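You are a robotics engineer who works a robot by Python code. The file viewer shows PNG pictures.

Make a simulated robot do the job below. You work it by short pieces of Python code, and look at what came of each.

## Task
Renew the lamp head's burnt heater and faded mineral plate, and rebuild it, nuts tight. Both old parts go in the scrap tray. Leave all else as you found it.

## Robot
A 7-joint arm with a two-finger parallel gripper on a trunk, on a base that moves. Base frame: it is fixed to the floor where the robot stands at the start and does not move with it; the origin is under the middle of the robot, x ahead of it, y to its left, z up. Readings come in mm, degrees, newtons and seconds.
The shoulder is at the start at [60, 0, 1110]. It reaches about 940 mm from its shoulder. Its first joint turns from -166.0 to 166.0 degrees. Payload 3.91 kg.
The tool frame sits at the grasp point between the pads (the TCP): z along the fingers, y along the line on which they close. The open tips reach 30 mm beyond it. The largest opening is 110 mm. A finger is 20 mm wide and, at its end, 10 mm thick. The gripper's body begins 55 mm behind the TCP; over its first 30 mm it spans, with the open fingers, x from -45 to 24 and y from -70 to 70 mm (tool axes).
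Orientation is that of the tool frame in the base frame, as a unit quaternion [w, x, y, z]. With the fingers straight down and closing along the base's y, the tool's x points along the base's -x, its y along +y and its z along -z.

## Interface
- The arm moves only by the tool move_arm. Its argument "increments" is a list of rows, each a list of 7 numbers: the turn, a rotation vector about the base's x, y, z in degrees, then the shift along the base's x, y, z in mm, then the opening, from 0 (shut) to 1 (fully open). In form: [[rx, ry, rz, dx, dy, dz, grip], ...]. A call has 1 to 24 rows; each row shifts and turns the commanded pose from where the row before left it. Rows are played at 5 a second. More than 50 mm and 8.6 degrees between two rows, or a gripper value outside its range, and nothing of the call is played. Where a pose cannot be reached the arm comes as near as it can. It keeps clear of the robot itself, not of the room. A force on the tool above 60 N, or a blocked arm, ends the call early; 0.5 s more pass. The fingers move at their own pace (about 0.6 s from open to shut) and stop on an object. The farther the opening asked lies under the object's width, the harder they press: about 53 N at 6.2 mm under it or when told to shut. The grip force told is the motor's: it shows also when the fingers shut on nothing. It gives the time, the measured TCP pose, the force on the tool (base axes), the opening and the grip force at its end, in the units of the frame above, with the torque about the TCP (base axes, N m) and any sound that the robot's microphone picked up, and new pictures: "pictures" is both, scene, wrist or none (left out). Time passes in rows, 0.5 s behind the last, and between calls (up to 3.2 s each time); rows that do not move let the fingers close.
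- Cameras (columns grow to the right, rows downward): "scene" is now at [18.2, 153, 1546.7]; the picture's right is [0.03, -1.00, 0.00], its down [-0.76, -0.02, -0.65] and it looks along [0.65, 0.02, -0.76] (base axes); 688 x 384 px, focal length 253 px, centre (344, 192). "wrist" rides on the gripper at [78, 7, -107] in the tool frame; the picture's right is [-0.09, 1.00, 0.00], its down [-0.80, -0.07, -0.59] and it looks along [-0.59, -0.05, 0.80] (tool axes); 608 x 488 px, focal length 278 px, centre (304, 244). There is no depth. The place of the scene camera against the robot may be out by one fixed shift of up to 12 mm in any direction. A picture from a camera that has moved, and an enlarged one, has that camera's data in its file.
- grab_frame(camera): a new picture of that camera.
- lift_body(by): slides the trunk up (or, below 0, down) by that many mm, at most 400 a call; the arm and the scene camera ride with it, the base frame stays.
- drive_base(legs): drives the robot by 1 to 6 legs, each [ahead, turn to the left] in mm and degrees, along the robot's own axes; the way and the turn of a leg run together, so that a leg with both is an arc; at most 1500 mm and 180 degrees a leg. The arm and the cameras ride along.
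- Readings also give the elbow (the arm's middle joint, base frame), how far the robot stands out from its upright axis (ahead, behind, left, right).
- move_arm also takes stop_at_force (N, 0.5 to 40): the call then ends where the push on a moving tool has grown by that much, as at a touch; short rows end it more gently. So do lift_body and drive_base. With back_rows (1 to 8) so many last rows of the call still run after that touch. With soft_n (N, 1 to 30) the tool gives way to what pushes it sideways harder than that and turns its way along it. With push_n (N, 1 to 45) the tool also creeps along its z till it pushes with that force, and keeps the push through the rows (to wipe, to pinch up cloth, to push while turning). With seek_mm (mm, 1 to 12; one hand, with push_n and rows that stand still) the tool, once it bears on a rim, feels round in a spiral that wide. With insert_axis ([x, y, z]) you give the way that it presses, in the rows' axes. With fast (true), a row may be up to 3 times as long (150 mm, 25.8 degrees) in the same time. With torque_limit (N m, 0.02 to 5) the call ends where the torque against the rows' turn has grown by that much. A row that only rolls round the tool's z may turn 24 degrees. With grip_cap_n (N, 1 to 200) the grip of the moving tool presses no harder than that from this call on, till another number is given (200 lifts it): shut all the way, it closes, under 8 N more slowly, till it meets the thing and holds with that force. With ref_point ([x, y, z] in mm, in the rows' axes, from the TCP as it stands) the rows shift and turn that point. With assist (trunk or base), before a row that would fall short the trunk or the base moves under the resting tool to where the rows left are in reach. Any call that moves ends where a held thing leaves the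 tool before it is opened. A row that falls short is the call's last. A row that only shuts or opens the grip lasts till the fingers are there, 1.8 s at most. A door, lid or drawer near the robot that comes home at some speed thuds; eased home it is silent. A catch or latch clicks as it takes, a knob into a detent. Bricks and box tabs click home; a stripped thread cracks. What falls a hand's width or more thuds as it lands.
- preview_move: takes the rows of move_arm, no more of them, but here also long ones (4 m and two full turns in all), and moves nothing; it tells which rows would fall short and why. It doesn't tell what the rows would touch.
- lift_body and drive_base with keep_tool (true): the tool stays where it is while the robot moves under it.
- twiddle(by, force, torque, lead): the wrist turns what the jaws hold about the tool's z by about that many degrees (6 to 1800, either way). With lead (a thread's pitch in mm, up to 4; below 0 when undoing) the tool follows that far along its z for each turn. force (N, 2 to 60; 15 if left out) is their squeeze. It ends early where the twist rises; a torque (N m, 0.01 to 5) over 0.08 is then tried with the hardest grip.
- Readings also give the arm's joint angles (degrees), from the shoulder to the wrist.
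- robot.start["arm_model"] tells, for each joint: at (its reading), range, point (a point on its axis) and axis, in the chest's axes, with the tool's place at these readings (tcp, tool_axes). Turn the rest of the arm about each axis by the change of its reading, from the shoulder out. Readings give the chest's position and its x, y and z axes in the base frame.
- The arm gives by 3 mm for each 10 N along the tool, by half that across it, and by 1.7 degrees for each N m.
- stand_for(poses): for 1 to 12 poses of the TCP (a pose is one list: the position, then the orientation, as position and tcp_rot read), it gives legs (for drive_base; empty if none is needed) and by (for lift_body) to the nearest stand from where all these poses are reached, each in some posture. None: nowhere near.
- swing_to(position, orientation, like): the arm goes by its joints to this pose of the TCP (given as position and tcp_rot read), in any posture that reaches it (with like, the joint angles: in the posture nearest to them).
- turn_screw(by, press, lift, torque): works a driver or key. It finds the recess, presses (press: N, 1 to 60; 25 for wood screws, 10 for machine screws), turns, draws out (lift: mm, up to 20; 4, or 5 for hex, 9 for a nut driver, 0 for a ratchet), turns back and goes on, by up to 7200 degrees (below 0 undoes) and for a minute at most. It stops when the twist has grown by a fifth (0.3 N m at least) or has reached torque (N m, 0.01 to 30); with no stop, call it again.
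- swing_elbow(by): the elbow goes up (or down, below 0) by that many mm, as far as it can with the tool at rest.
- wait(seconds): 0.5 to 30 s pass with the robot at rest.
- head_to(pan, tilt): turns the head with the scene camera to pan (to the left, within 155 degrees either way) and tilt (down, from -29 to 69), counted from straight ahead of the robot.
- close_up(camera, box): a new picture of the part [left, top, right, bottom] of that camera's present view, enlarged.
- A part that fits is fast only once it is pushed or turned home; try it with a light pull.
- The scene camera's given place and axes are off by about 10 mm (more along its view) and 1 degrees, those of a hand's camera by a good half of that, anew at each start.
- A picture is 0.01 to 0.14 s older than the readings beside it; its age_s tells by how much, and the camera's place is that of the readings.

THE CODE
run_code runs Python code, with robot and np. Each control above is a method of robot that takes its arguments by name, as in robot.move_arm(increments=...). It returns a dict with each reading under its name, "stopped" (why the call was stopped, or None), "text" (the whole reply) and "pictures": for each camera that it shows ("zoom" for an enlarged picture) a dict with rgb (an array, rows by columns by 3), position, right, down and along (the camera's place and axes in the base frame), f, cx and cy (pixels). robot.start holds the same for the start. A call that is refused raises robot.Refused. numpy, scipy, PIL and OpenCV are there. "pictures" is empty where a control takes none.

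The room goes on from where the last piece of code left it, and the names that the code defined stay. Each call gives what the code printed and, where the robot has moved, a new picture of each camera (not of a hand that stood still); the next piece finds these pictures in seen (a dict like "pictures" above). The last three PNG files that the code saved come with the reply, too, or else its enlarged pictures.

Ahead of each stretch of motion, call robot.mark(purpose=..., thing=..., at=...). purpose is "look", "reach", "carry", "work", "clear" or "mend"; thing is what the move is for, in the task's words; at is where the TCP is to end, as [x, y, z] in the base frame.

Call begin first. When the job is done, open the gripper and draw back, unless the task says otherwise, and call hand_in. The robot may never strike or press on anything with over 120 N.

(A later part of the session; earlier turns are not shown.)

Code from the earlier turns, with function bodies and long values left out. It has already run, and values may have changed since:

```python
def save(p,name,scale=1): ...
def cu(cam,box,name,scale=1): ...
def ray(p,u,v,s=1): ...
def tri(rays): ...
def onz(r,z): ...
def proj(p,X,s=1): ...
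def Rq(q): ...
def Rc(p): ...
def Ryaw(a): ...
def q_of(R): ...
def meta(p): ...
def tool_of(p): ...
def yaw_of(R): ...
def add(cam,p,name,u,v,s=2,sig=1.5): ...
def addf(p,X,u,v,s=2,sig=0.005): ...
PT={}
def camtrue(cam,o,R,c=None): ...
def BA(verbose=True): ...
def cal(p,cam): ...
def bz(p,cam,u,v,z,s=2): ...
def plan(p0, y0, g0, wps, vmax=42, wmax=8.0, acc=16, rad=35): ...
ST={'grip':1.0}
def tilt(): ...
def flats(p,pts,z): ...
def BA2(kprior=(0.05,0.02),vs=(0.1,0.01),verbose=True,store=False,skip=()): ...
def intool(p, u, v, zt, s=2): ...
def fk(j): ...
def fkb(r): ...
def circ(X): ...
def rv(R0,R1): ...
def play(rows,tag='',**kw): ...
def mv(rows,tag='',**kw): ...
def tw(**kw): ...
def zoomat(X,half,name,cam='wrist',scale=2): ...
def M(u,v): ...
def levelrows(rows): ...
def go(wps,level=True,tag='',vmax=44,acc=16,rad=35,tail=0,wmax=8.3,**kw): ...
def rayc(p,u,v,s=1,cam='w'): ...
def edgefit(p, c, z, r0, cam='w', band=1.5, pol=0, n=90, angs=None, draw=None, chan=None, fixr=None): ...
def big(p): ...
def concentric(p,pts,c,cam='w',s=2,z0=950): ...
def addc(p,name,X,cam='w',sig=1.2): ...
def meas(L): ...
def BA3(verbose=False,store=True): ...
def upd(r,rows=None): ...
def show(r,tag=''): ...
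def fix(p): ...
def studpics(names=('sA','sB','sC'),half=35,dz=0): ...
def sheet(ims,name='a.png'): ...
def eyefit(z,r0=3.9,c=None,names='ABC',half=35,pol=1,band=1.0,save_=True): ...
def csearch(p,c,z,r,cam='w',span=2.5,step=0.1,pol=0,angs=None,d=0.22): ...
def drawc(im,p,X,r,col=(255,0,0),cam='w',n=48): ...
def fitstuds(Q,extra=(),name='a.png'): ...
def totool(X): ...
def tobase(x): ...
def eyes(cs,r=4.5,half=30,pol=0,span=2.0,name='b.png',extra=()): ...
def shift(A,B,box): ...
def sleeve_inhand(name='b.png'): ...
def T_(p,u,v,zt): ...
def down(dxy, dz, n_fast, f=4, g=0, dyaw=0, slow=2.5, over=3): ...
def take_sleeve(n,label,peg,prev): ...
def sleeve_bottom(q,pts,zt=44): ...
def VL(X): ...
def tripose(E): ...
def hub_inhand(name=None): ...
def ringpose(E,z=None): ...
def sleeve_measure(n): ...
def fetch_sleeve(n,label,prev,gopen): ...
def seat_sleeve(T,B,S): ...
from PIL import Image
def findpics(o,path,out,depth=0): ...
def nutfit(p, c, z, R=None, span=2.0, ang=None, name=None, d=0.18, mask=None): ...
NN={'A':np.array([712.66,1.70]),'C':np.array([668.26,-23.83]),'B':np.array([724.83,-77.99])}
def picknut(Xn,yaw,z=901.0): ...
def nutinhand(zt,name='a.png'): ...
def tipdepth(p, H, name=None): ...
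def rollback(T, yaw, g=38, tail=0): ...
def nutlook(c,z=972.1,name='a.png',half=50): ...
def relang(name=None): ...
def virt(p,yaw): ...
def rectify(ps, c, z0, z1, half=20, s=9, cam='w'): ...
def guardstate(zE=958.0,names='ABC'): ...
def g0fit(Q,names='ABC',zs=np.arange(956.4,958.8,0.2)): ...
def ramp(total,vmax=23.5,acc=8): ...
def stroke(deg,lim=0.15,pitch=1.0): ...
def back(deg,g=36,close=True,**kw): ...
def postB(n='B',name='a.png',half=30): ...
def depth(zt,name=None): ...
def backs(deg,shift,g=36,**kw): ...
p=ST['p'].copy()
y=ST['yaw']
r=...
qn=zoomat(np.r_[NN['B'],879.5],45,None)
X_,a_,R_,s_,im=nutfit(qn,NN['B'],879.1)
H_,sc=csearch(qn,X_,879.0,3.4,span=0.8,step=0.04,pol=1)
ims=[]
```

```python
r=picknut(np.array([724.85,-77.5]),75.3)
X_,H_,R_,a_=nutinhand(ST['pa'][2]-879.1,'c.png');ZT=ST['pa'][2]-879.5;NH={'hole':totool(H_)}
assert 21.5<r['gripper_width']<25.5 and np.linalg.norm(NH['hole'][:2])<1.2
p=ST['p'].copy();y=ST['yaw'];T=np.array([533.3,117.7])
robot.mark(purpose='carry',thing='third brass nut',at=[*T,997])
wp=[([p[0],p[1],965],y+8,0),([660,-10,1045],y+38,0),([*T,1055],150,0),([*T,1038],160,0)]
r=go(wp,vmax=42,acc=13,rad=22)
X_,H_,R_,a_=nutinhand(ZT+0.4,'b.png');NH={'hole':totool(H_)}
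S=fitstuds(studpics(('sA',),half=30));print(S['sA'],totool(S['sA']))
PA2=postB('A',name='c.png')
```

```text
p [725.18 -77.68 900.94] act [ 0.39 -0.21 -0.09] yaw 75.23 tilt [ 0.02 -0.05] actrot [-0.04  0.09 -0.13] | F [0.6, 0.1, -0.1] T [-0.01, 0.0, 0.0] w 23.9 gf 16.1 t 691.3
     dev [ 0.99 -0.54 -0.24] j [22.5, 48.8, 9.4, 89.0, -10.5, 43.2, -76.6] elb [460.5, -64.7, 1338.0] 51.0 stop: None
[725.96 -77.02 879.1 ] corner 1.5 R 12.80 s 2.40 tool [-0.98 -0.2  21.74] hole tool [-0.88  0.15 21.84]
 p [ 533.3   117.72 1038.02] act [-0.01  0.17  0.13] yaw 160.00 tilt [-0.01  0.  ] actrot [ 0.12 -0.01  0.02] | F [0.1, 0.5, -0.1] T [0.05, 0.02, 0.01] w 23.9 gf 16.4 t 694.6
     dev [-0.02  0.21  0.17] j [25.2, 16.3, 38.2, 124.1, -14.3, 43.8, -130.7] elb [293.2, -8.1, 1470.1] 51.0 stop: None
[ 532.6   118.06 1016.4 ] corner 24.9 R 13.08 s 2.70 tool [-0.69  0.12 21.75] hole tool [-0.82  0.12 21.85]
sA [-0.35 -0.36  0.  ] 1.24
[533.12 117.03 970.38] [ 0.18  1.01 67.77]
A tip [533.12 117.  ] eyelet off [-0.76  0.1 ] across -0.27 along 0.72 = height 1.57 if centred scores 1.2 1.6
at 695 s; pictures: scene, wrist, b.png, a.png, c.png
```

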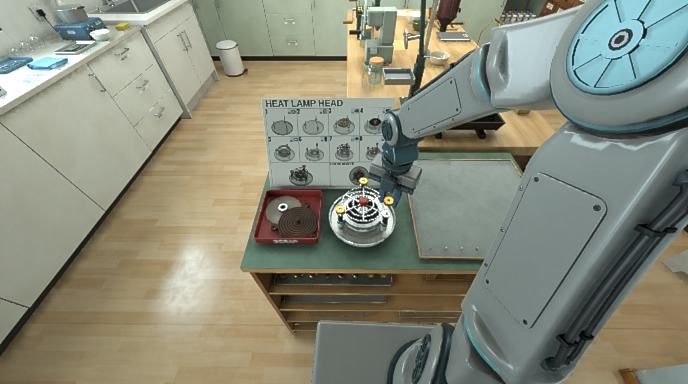

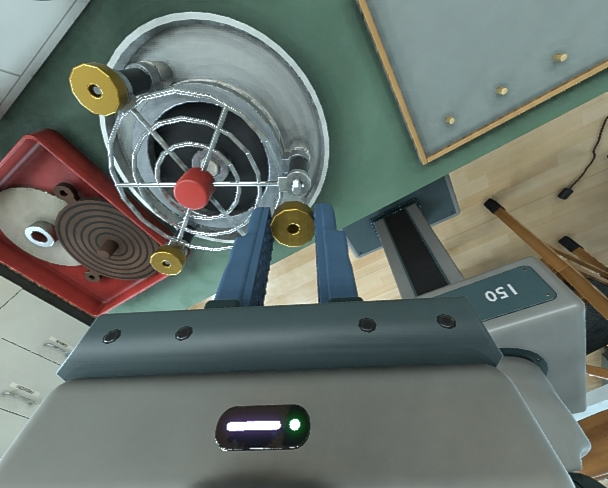

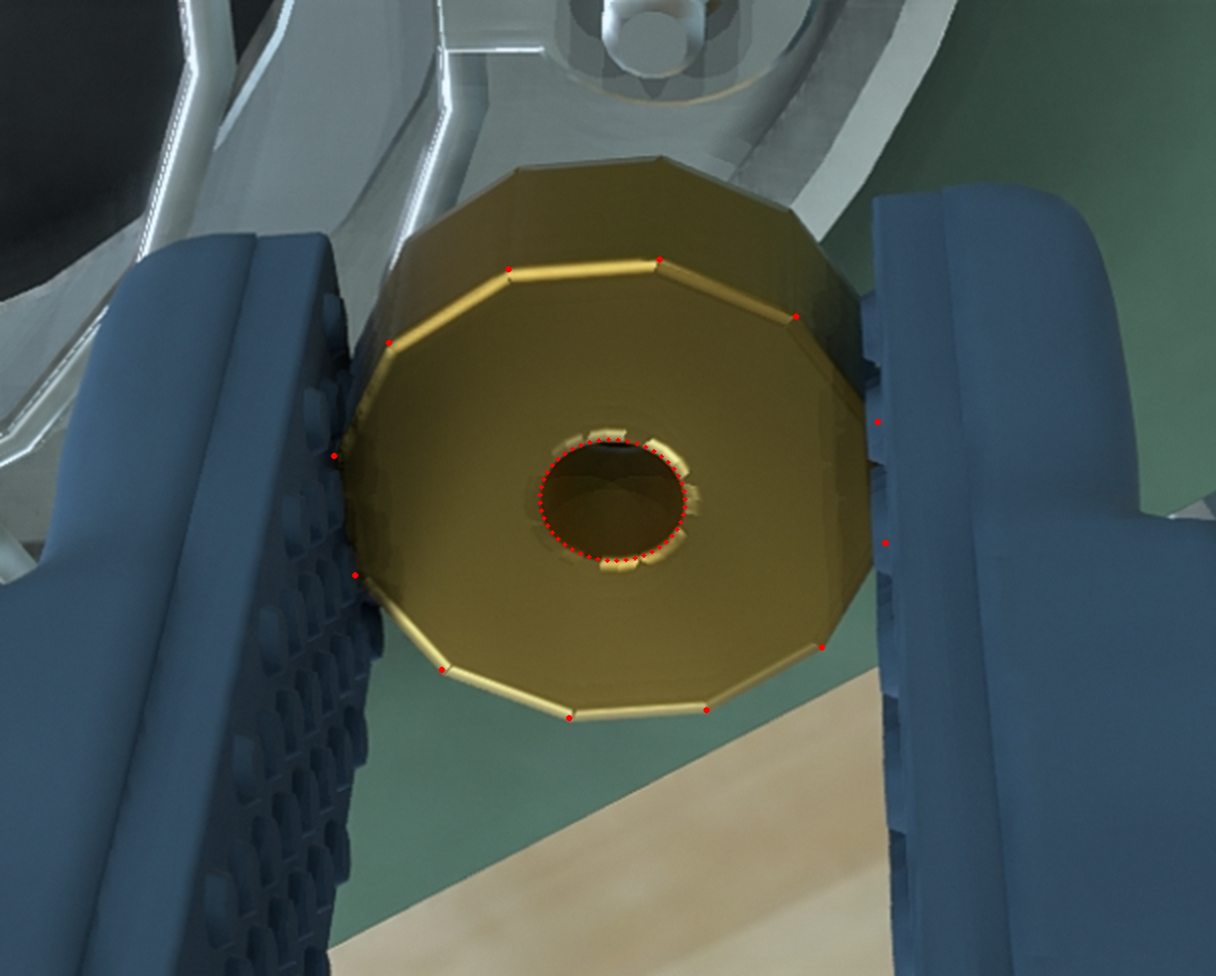

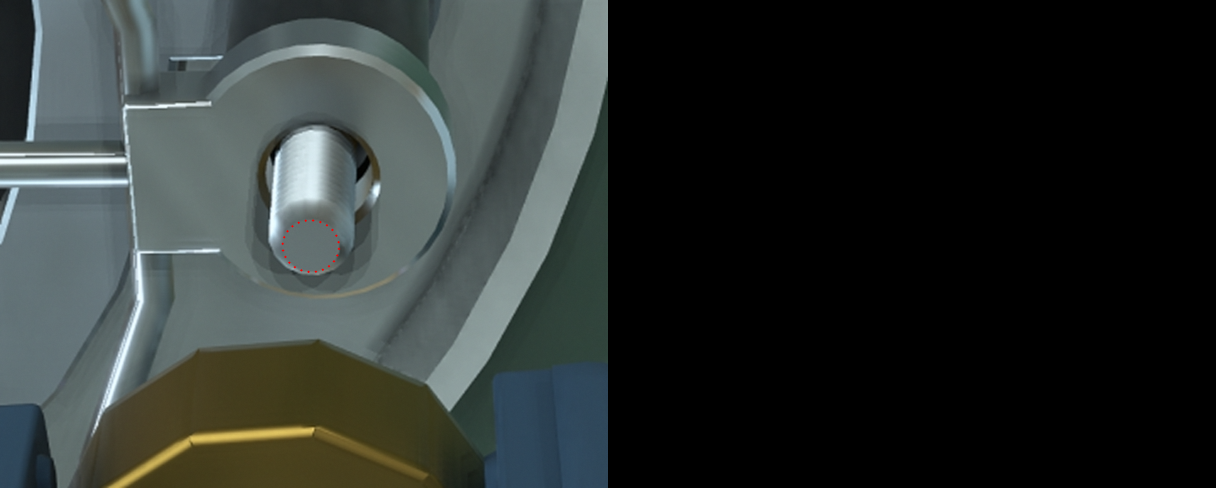

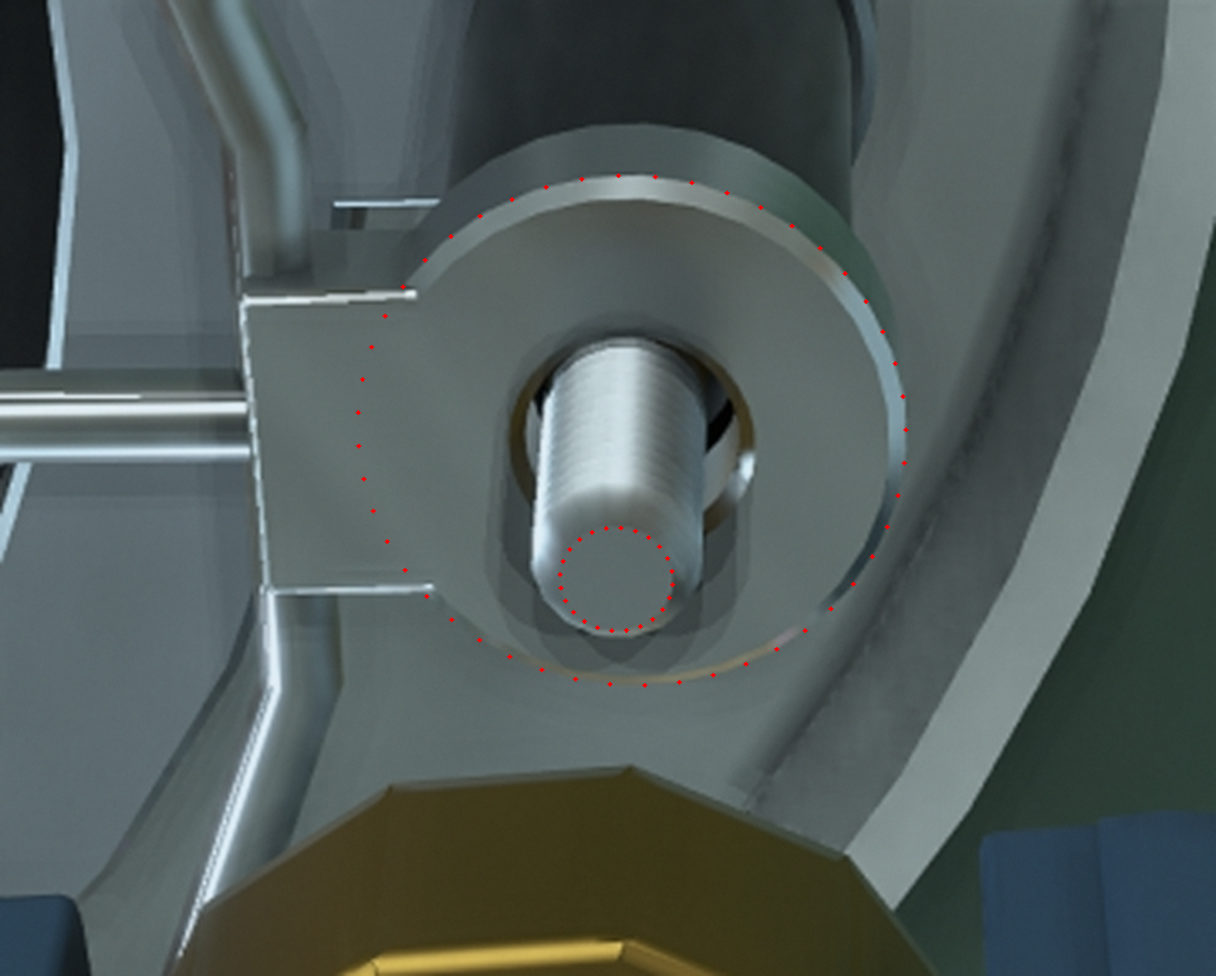

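```python
cor=(S['sA']-tobase(np.r_[NH['hole'][:2],totool(S['sA'])[2]]))[:2]+0.65*(ST['pa']-ST['p'])[:2];print(cor)
r=down(cor,ST['p'][2]-(975.2+ZT),0,f=5,over=2.5)
print(ST['p'],ST['pa']);depth(ZT+0.4,'a.png')
```

```text
[ 0.62 -1.07]
 p [533.67 117.41 996.13] act [-0.3  0.   0. ] yaw 159.99 tilt [-0.06 -0.  ] actrot [ 0.1   0.01 -0.03] | F [-0.4, 2.8, 0.5] T [0.07, 0.03, 0.0] w 23.9 gf 15.6 t 697.5
     dev [-0.81  0.76  2.09] j [22.1, 21.4, 35.0, 126.2, -19.7, 37.7, -126.1] elb [327.1, -12.2, 1454.9] 51.0 stop: stopped in row 11: the force on the tool changed by as much as was asked; the commanded pose now lies on the row's line, as far along as the tool got
[533.67 117.41 996.13] [533.37 117.41 996.13]
hole tool [-0.82  0.13 21.75] tip depth 4.50
at 697 s; pictures: scene, wrist, a.png
```

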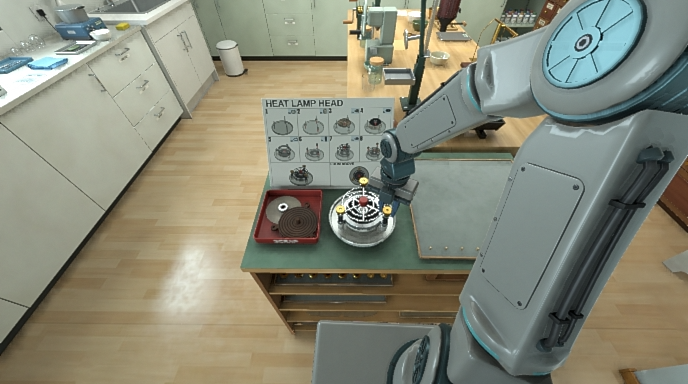

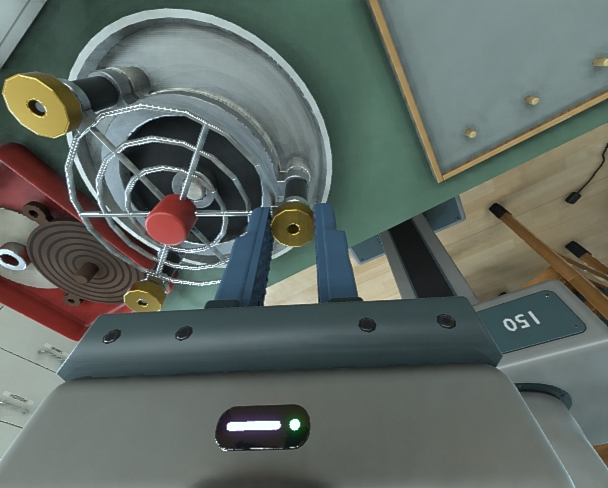

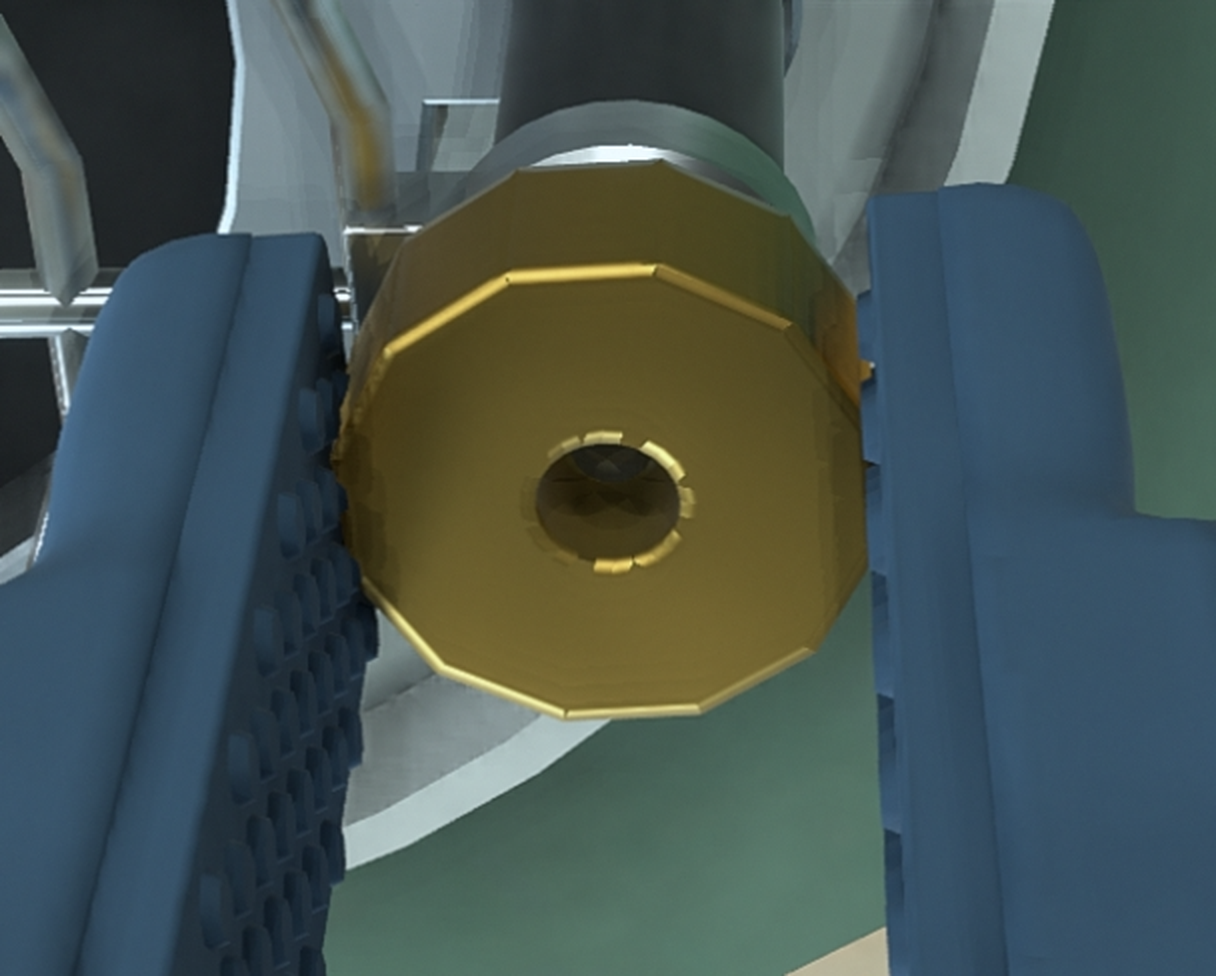

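```python
def strokerows(steps,off,pre=None):
    # roll about the nut's axis, which lies at off in the tool frame
    y=ST['yaw'];rows=[] if pre is None else [[0,0,0,*pre,0]];o=np.r_[off,0]
    for a in steps:
        d=Ryaw(y)@o-Ryaw(y-a)@o;rows.append([0,0,-a,d[0],d[1],-a/360,0]);y-=a
    return rows
robot.mark(purpose='work',thing='third brass nut',at=[533.0,118.0,993.3])
off=np.array([-0.8,0.0])
r=mv(strokerows(ramp(300),off,pre=[0,0.45,-0.5]),torque_limit=0.15)
d=depth(ZT+0.4,'a.png')
```

```text
p [533.54 118.58 994.81] act [ 0.39 -1.16  0.24] yaw -140.10 tilt [-0.05 -0.01] actrot [ 0.06 -0.09 -0.19] | F [0.1, -1.2, 3.3] T [-0.02, -0.02, -0.02] w 23.9 gf 15.9 t 701.8
     dev [ 0.41 -1.26  0.26] j [-36.8, 21.0, -32.6, 126.3, 18.8, 37.2, 138.2] elb [293.6, 113.1, 1460.4] 51.0 stop: None
hole tool [-1.01  0.08 21.74] tip depth 3.60
at 702 s; pictures: scene, wrist, a.png
```

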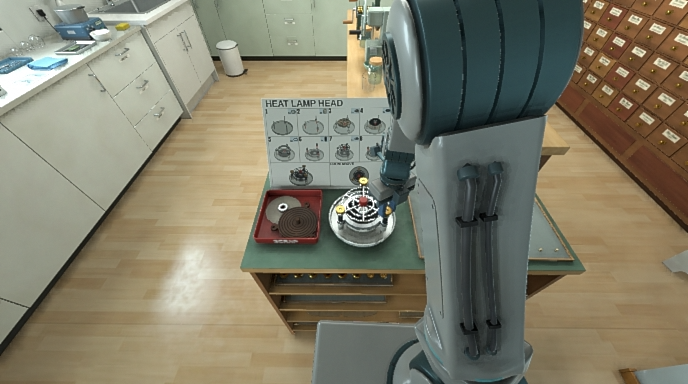

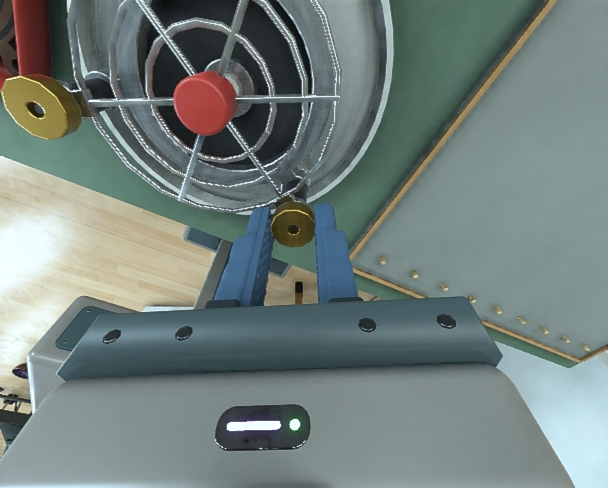

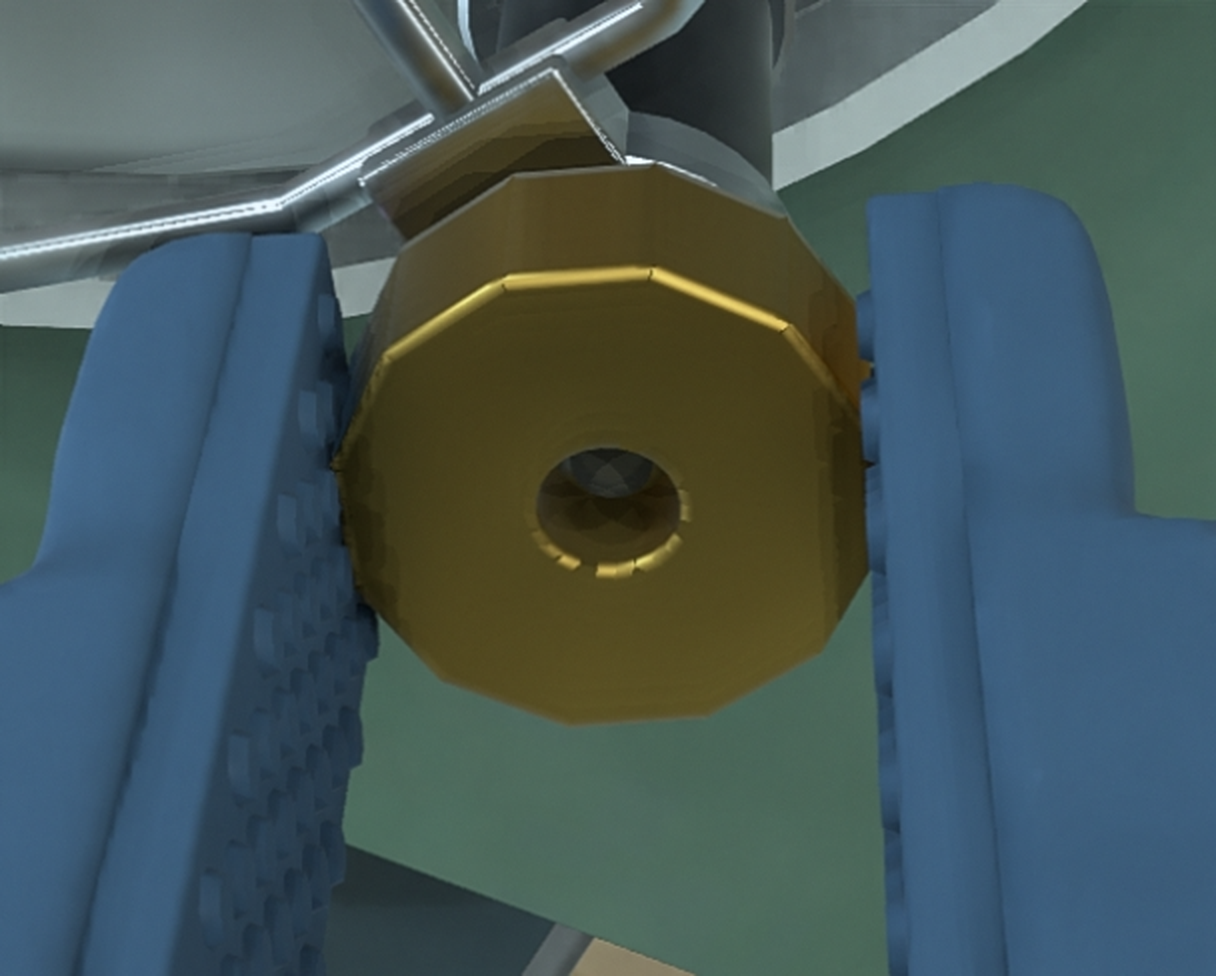

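```python
r=backs(300,[-0.6,-0.65,0.5]);depth(ZT+0.4);r=stroke(270);d=depth(ZT+0.4)
if not r['stopped']:
    r=back(270);r=stroke(270);d=depth(ZT+0.4,'a.png')
relang()
```

```text
p [533.15 117.98 995.14] act [ 0.26  0.02 -0.09] yaw 159.92 tilt [0.   0.08] actrot [-0.09 -0.09  0.05] | F [0.6, -0.1, 0.9] T [0.06, -0.04, -0.01] w 23.6 gf 16.1 t 707.1
     dev [ 0.69  0.1  -0.34] j [21.8, 21.5, 35.1, 126.4, -20.6, 37.4, -125.0] elb [328.3, -10.7, 1457.1] 51.0 stop: None
hole tool [-0.89  0.1  21.74] tip depth 3.75
 p [533.15 117.95 994.4 ] act [ 0.08 -0.82  0.21] yaw -110.22 tilt [-0.05  0.04] actrot [-0.06 -0.09 -0.36] | F [3.0, 1.0, 1.3] T [0.01, 0.05, 0.0] w 22.2 gf 16.1 t 710.6
     dev [ 0.09 -0.87  0.22] j [-30.8, 19.9, -25.6, 126.4, 14.3, 36.2, 112.7] elb [297.1, 102.1, 1458.0] 51.0 stop: None
hole tool [-0.91  0.06 21.74] tip depth 2.90
 p [533.02 117.7  994.08] act [-0.17 -0.21 -0.27] yaw 159.78 tilt [0.07 0.03] actrot [-0.09  0.06  0.  ] | F [-0.6, 0.8, 0.3] T [-0.02, -0.04, 0.03] w 22.2 gf 15.5 t 715.9
     dev [-0.44 -0.65 -0.83] j [22.3, 21.8, 35.6, 126.4, -21.0, 37.6, -124.5] elb [327.2, -10.2, 1452.2] 51.0 stop: None
 p [533.07 117.4  993.29] act [ 0.08 -0.36 -0.05] yaw -110.23 tilt [0.02 0.08] actrot [-0.12 -0.02 -0.03] | F [0.2, -0.3, 0.4] T [0.01, -0.01, -0.02] w 22.2 gf 15.8 t 719.5
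     dev [ 0.2  -0.97 -0.14] j [-30.8, 20.1, -25.5, 126.5, 14.3, 36.0, 112.3] elb [296.1, 99.3, 1460.6] 51.0 stop: None
hole tool [-0.75  0.05 21.75] tip depth 2.10
nut corner 1.5, against the hand 6.7, apothem 12.70, tip depth 2.20
at 719 s; pictures: scene, wrist, a.png
```

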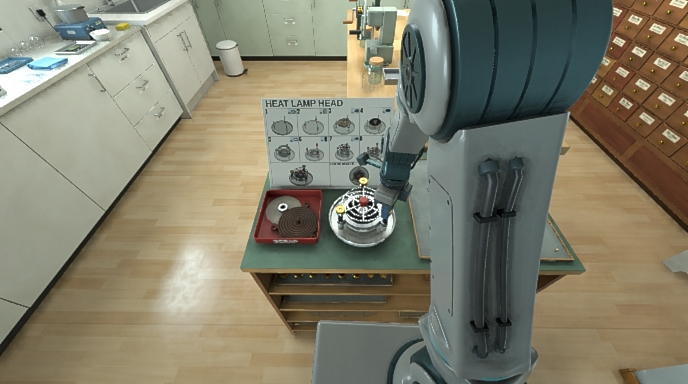

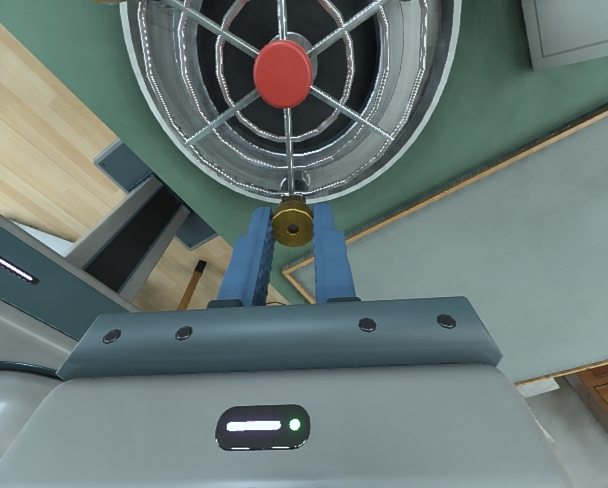

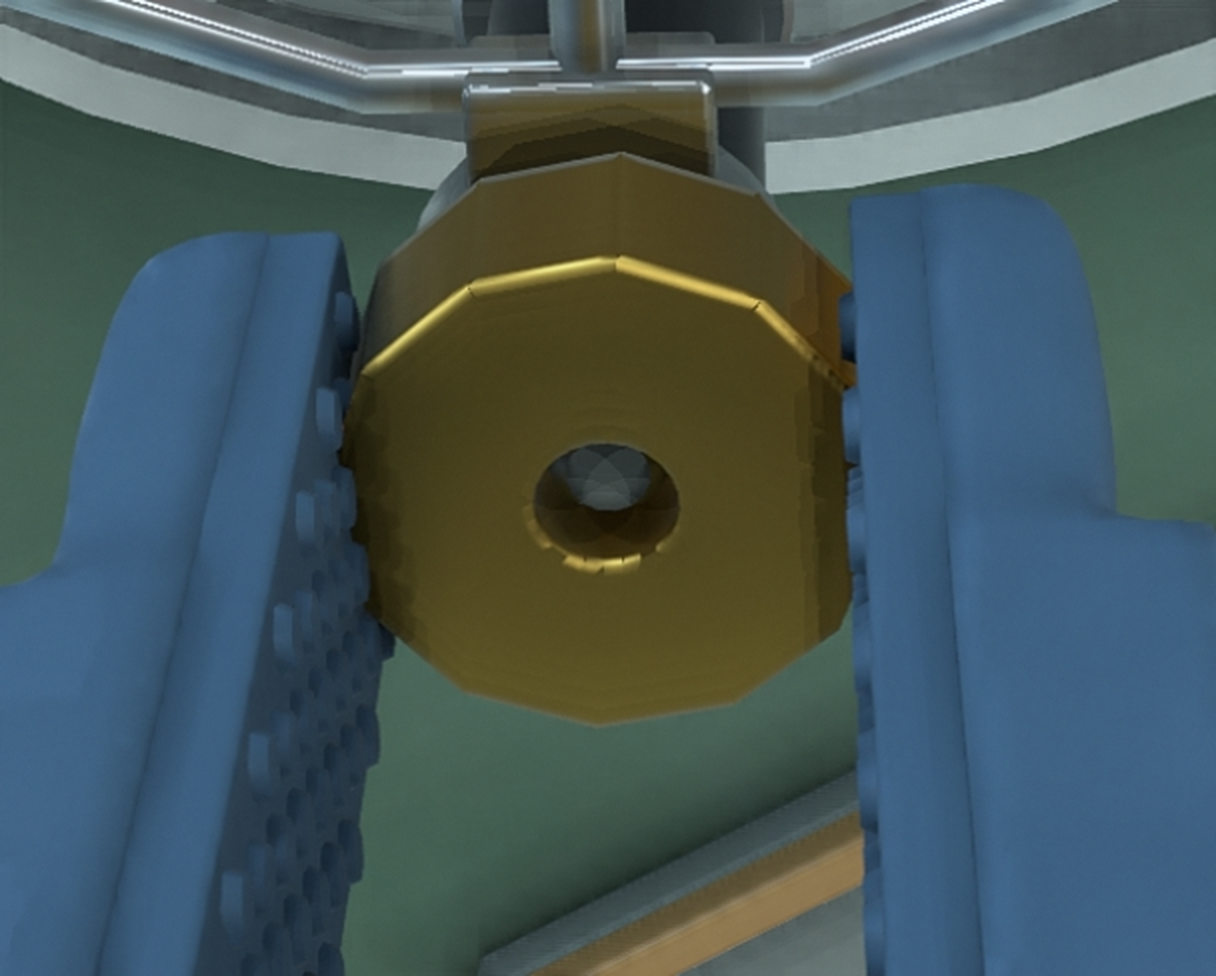

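```python
r=backs(270,[-0.2,0.2,0.3],grip_cap_n=40);depth(ZT)
rows=[[0,0,-a,0,0,-a/360,0] for a in [6,12,16,16,16,16,14,12,10,8,6]+[5]*13]
r=mv(rows,torque_limit=0.2)
print(r['ft_torque']);relang();depth(ZT,'a.png')
```

```text
p [532.56 117.71 993.38] act [-0.5   0.16 -0.3 ] yaw 159.76 tilt [ 0.08 -0.01] actrot [ 0.01 -0.01 -0.01] | F [-0.9, 2.6, 0.9] T [-0.02, 0.0, -0.04] w 22.2 gf 35.7 t 723.9
     dev [-1.26  0.4  -0.77] j [22.6, 21.9, 36.0, 126.6, -21.2, 37.3, -124.2] elb [328.4, -12.3, 1456.1] 51.0 stop: None
hole tool [ 0.2   0.02 21.34] tip depth 2.30
 p [533.09 117.29 992.52] act [ 0.7  -0.52 -0.39] yaw -12.70 tilt [0.04 0.26] actrot [-0. -0.  0.] | F [-0.4, 0.3, -0.1] T [0.03, -0.03, -0.14] w 22.2 gf 36.1 t 730.9
     dev [ 1.85 -1.4  -1.03] j [-11.2, 18.6, -3.2, 126.5, 1.6, 34.7, 26.6] elb [307.2, 58.8, 1461.4] 51.0 stop: stopped in row 20: the torque grew by the amount asked; the commanded pose is now the measured one
[0.03, -0.03, -0.14]
nut corner 10.2, against the hand 8.0, apothem 12.40, tip depth 1.50
hole tool [ 0.28  0.09 21.34] tip depth 1.65
at 731 s; pictures: scene, wrist, a.png
```

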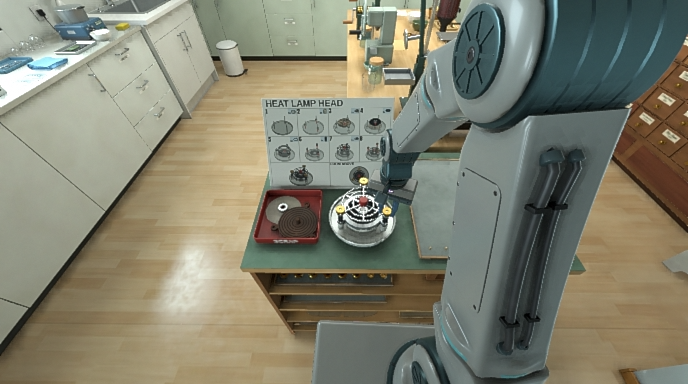

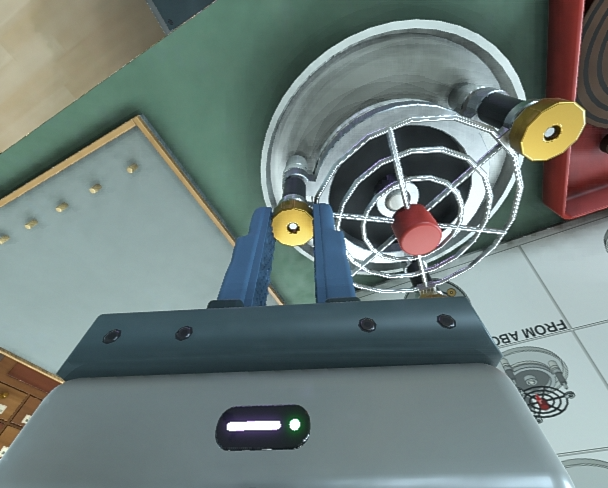

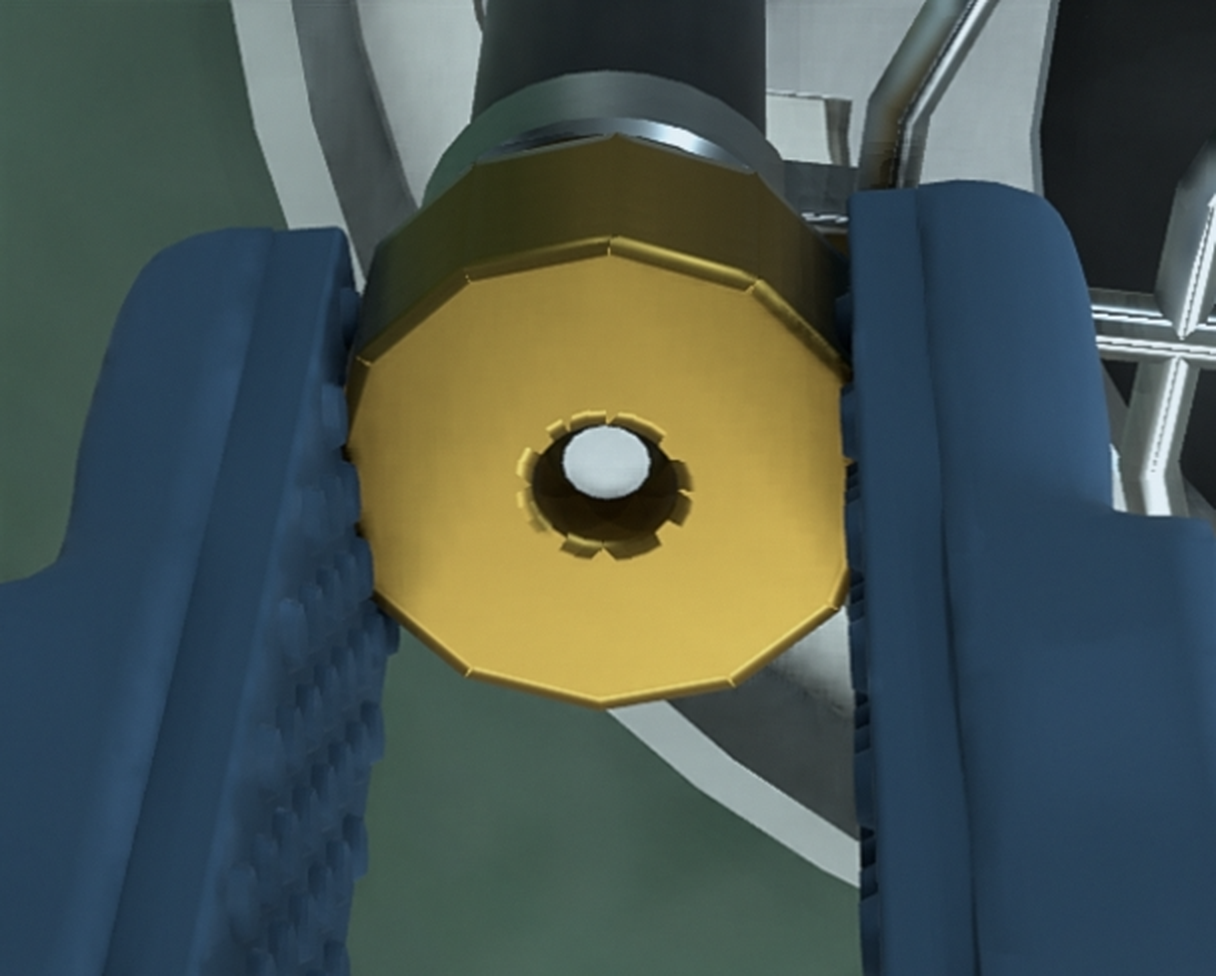

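```python
r=mv([[0,0,-a,0,0,-a/360,0] for a in [2,3,3,3,3,3,2]],torque_limit=0.45)
print(r['ft_torque']);relang('a.png')
```

```text
p [533.52 117.11 992.41] act [ 0.67 -0.27 -0.09] yaw -31.27 tilt [0.11 0.29] actrot [ 0.01 -0.04  0.3 ] | F [-0.6, -0.4, 0.2] T [0.01, -0.01, 0.29] w 22.2 gf 36.0 t 733.4
     dev [ 1.69 -0.7  -0.22] j [-14.9, 18.6, -7.3, 126.5, 3.8, 34.8, 42.8] elb [305.0, 68.2, 1458.4] 51.0 stop: None
[0.01, -0.01, 0.29]
nut corner 22.0, against the hand 8.3, apothem 12.40, tip depth 1.45
at 733 s; pictures: scene, wrist, a.png
```

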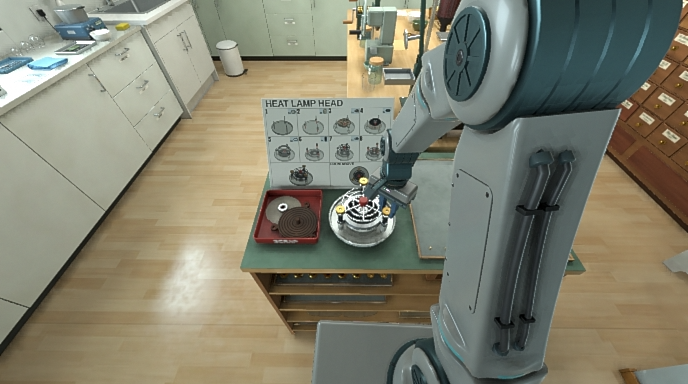

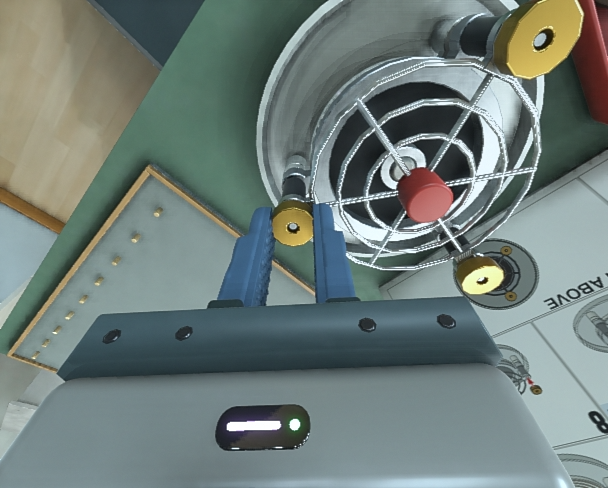

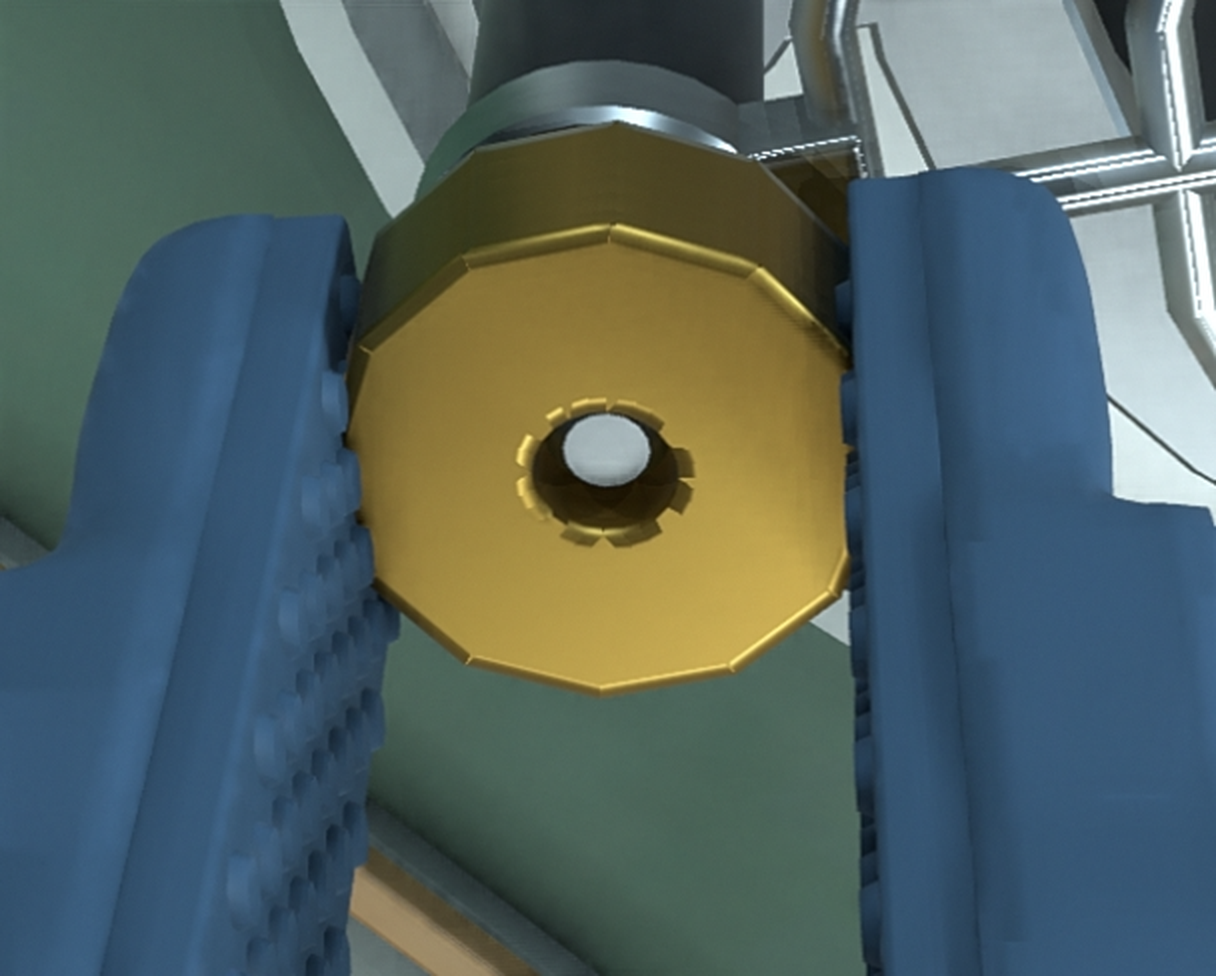

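```python
p=ST['p'].copy();y=ST['yaw'];TC_=np.array([636.6,193.6])
robot.mark(purpose='clear',thing='third brass nut',at=[p[0],p[1],1020])
mv([[0,0,0,0,0,0,38]])
robot.mark(purpose='reach',thing='first brass nut',at=[*TC_,993])
r=go([([p[0],p[1],1020],y+8,38),([*TC_,1022],42,38),([*TC_,1004],48,38)],rad=12,acc=13,vmax=40)
qn,qz,H_,a_=nutlook(TC_,z=972.0,name='b.png')
```

```text
p [533.68 116.97 992.19] act [ 0.27 -0.22 -0.36] yaw -31.35 tilt [0.1 0.3] actrot [ 0.02 -0.02 -0.1 ] | F [0.32, -0.69, 0.19] T [-0.01, 0.0, -0.01] w 38.3 gf 0.0 t 734.0
     dev [ 0.68 -0.56 -0.9 ] j [-15.0, 18.7, -7.4, 126.5, 3.8, 34.8, 43.3] elb [306.7, 69.4, 1463.1] 51.0 stop: None
 p [ 636.62  193.59 1003.99] act [ 0.19 -0.09 -0.06] yaw 48.00 tilt [-0.   -0.01] actrot [ 0.02  0.19 -0.03] | F [0.0, -0.3, -0.4] T [0.04, -0.03, 0.02] w 38.3 gf 0.0 t 737.1
     dev [ 0.24 -0.11 -0.08] j [-5.9, 31.5, 10.1, 101.7, -7.0, 47.6, -21.6] elb [383.2, 72.1, 1420.3] 51.0 stop: None
[636.27 193.94 972.  ] corner 6.3 R 12.87 hole [636.63 193.82 971.9 ] tool [-0.18  0.25 32.03] tip depth [4.54 2.1 ]
at 737 s; pictures: scene, wrist, b.png
```

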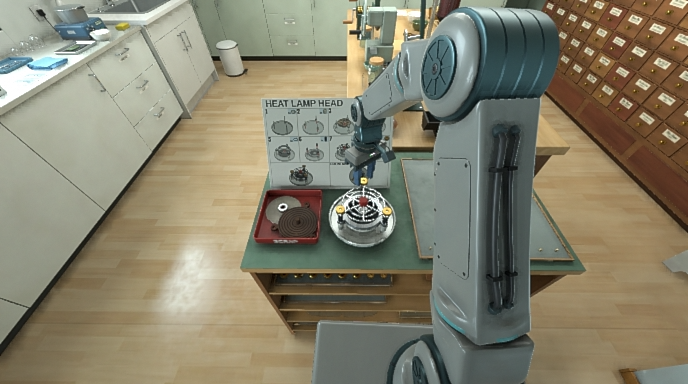

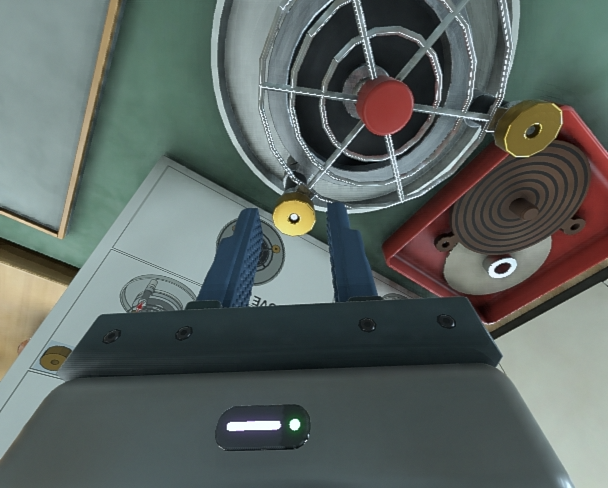

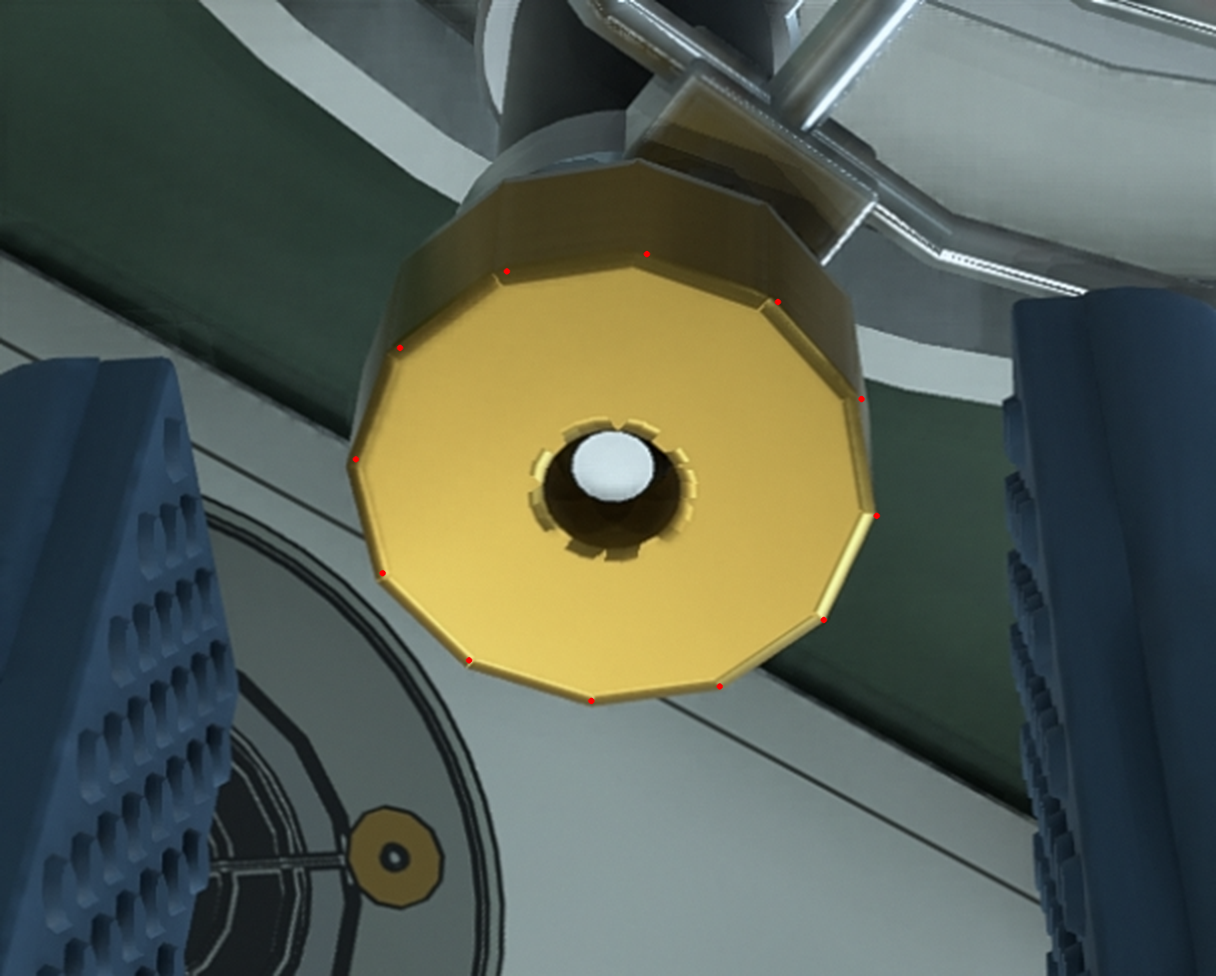

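```python
robot.mark(purpose='work',thing='first brass nut',at=[636.5,193.7,992.8])
r=mv([[0,0,-1.5,-0.1,0.1,-5.5,37],[0,0,-1,0,0,-4.2,35],[0,0,0,0,0,-1.3,33],[0,0,0,0,0,0,0]],grip_cap_n=40)
relang()
r=mv([[0,0,-a,0,0,-a/360,0] for a in [2,3]+[4]*22],torque_limit=0.22)
print(r['ft_torque']);relang('a.png')
```

```text
p [636.77 193.66 992.91] act [ 0.39 -0.05 -0.14] yaw 45.43 tilt [ 0.  -0.1] actrot [-0.01  0.14 -0.11] | F [-0.8, 0.1, -0.3] T [0.0, -0.01, 0.02] w 22.1 gf 36.5 t 738.7
     dev [ 1.   -0.14 -0.34] j [-6.5, 32.5, 9.3, 102.0, -6.8, 46.2, -19.1] elb [384.4, 73.1, 1412.3] 51.0 stop: None
nut corner 7.5, against the hand 7.1, apothem 12.35, tip depth 1.65
 p [636.92 193.34 992.55] act [ 0.19 -0.42 -0.13] yaw -34.38 tilt [-0.03 -0.03] actrot [-0.  0.  0.] | F [0.7, -0.4, 1.4] T [-0.06, -0.03, -0.14] w 22.1 gf 36.3 t 745.4
     dev [ 0.49 -1.11 -0.34] j [-21.1, 32.5, -10.0, 102.2, 7.5, 46.0, 48.8] elb [370.2, 120.7, 1413.6] 51.0 stop: stopped in row 22: the torque grew by the amount asked; the commanded pose is now the measured one
[-0.06, -0.03, -0.14]
nut corner 18.5, against the hand 7.9, apothem 12.35, tip depth 1.55
at 745 s; pictures: scene, wrist, a.png
```

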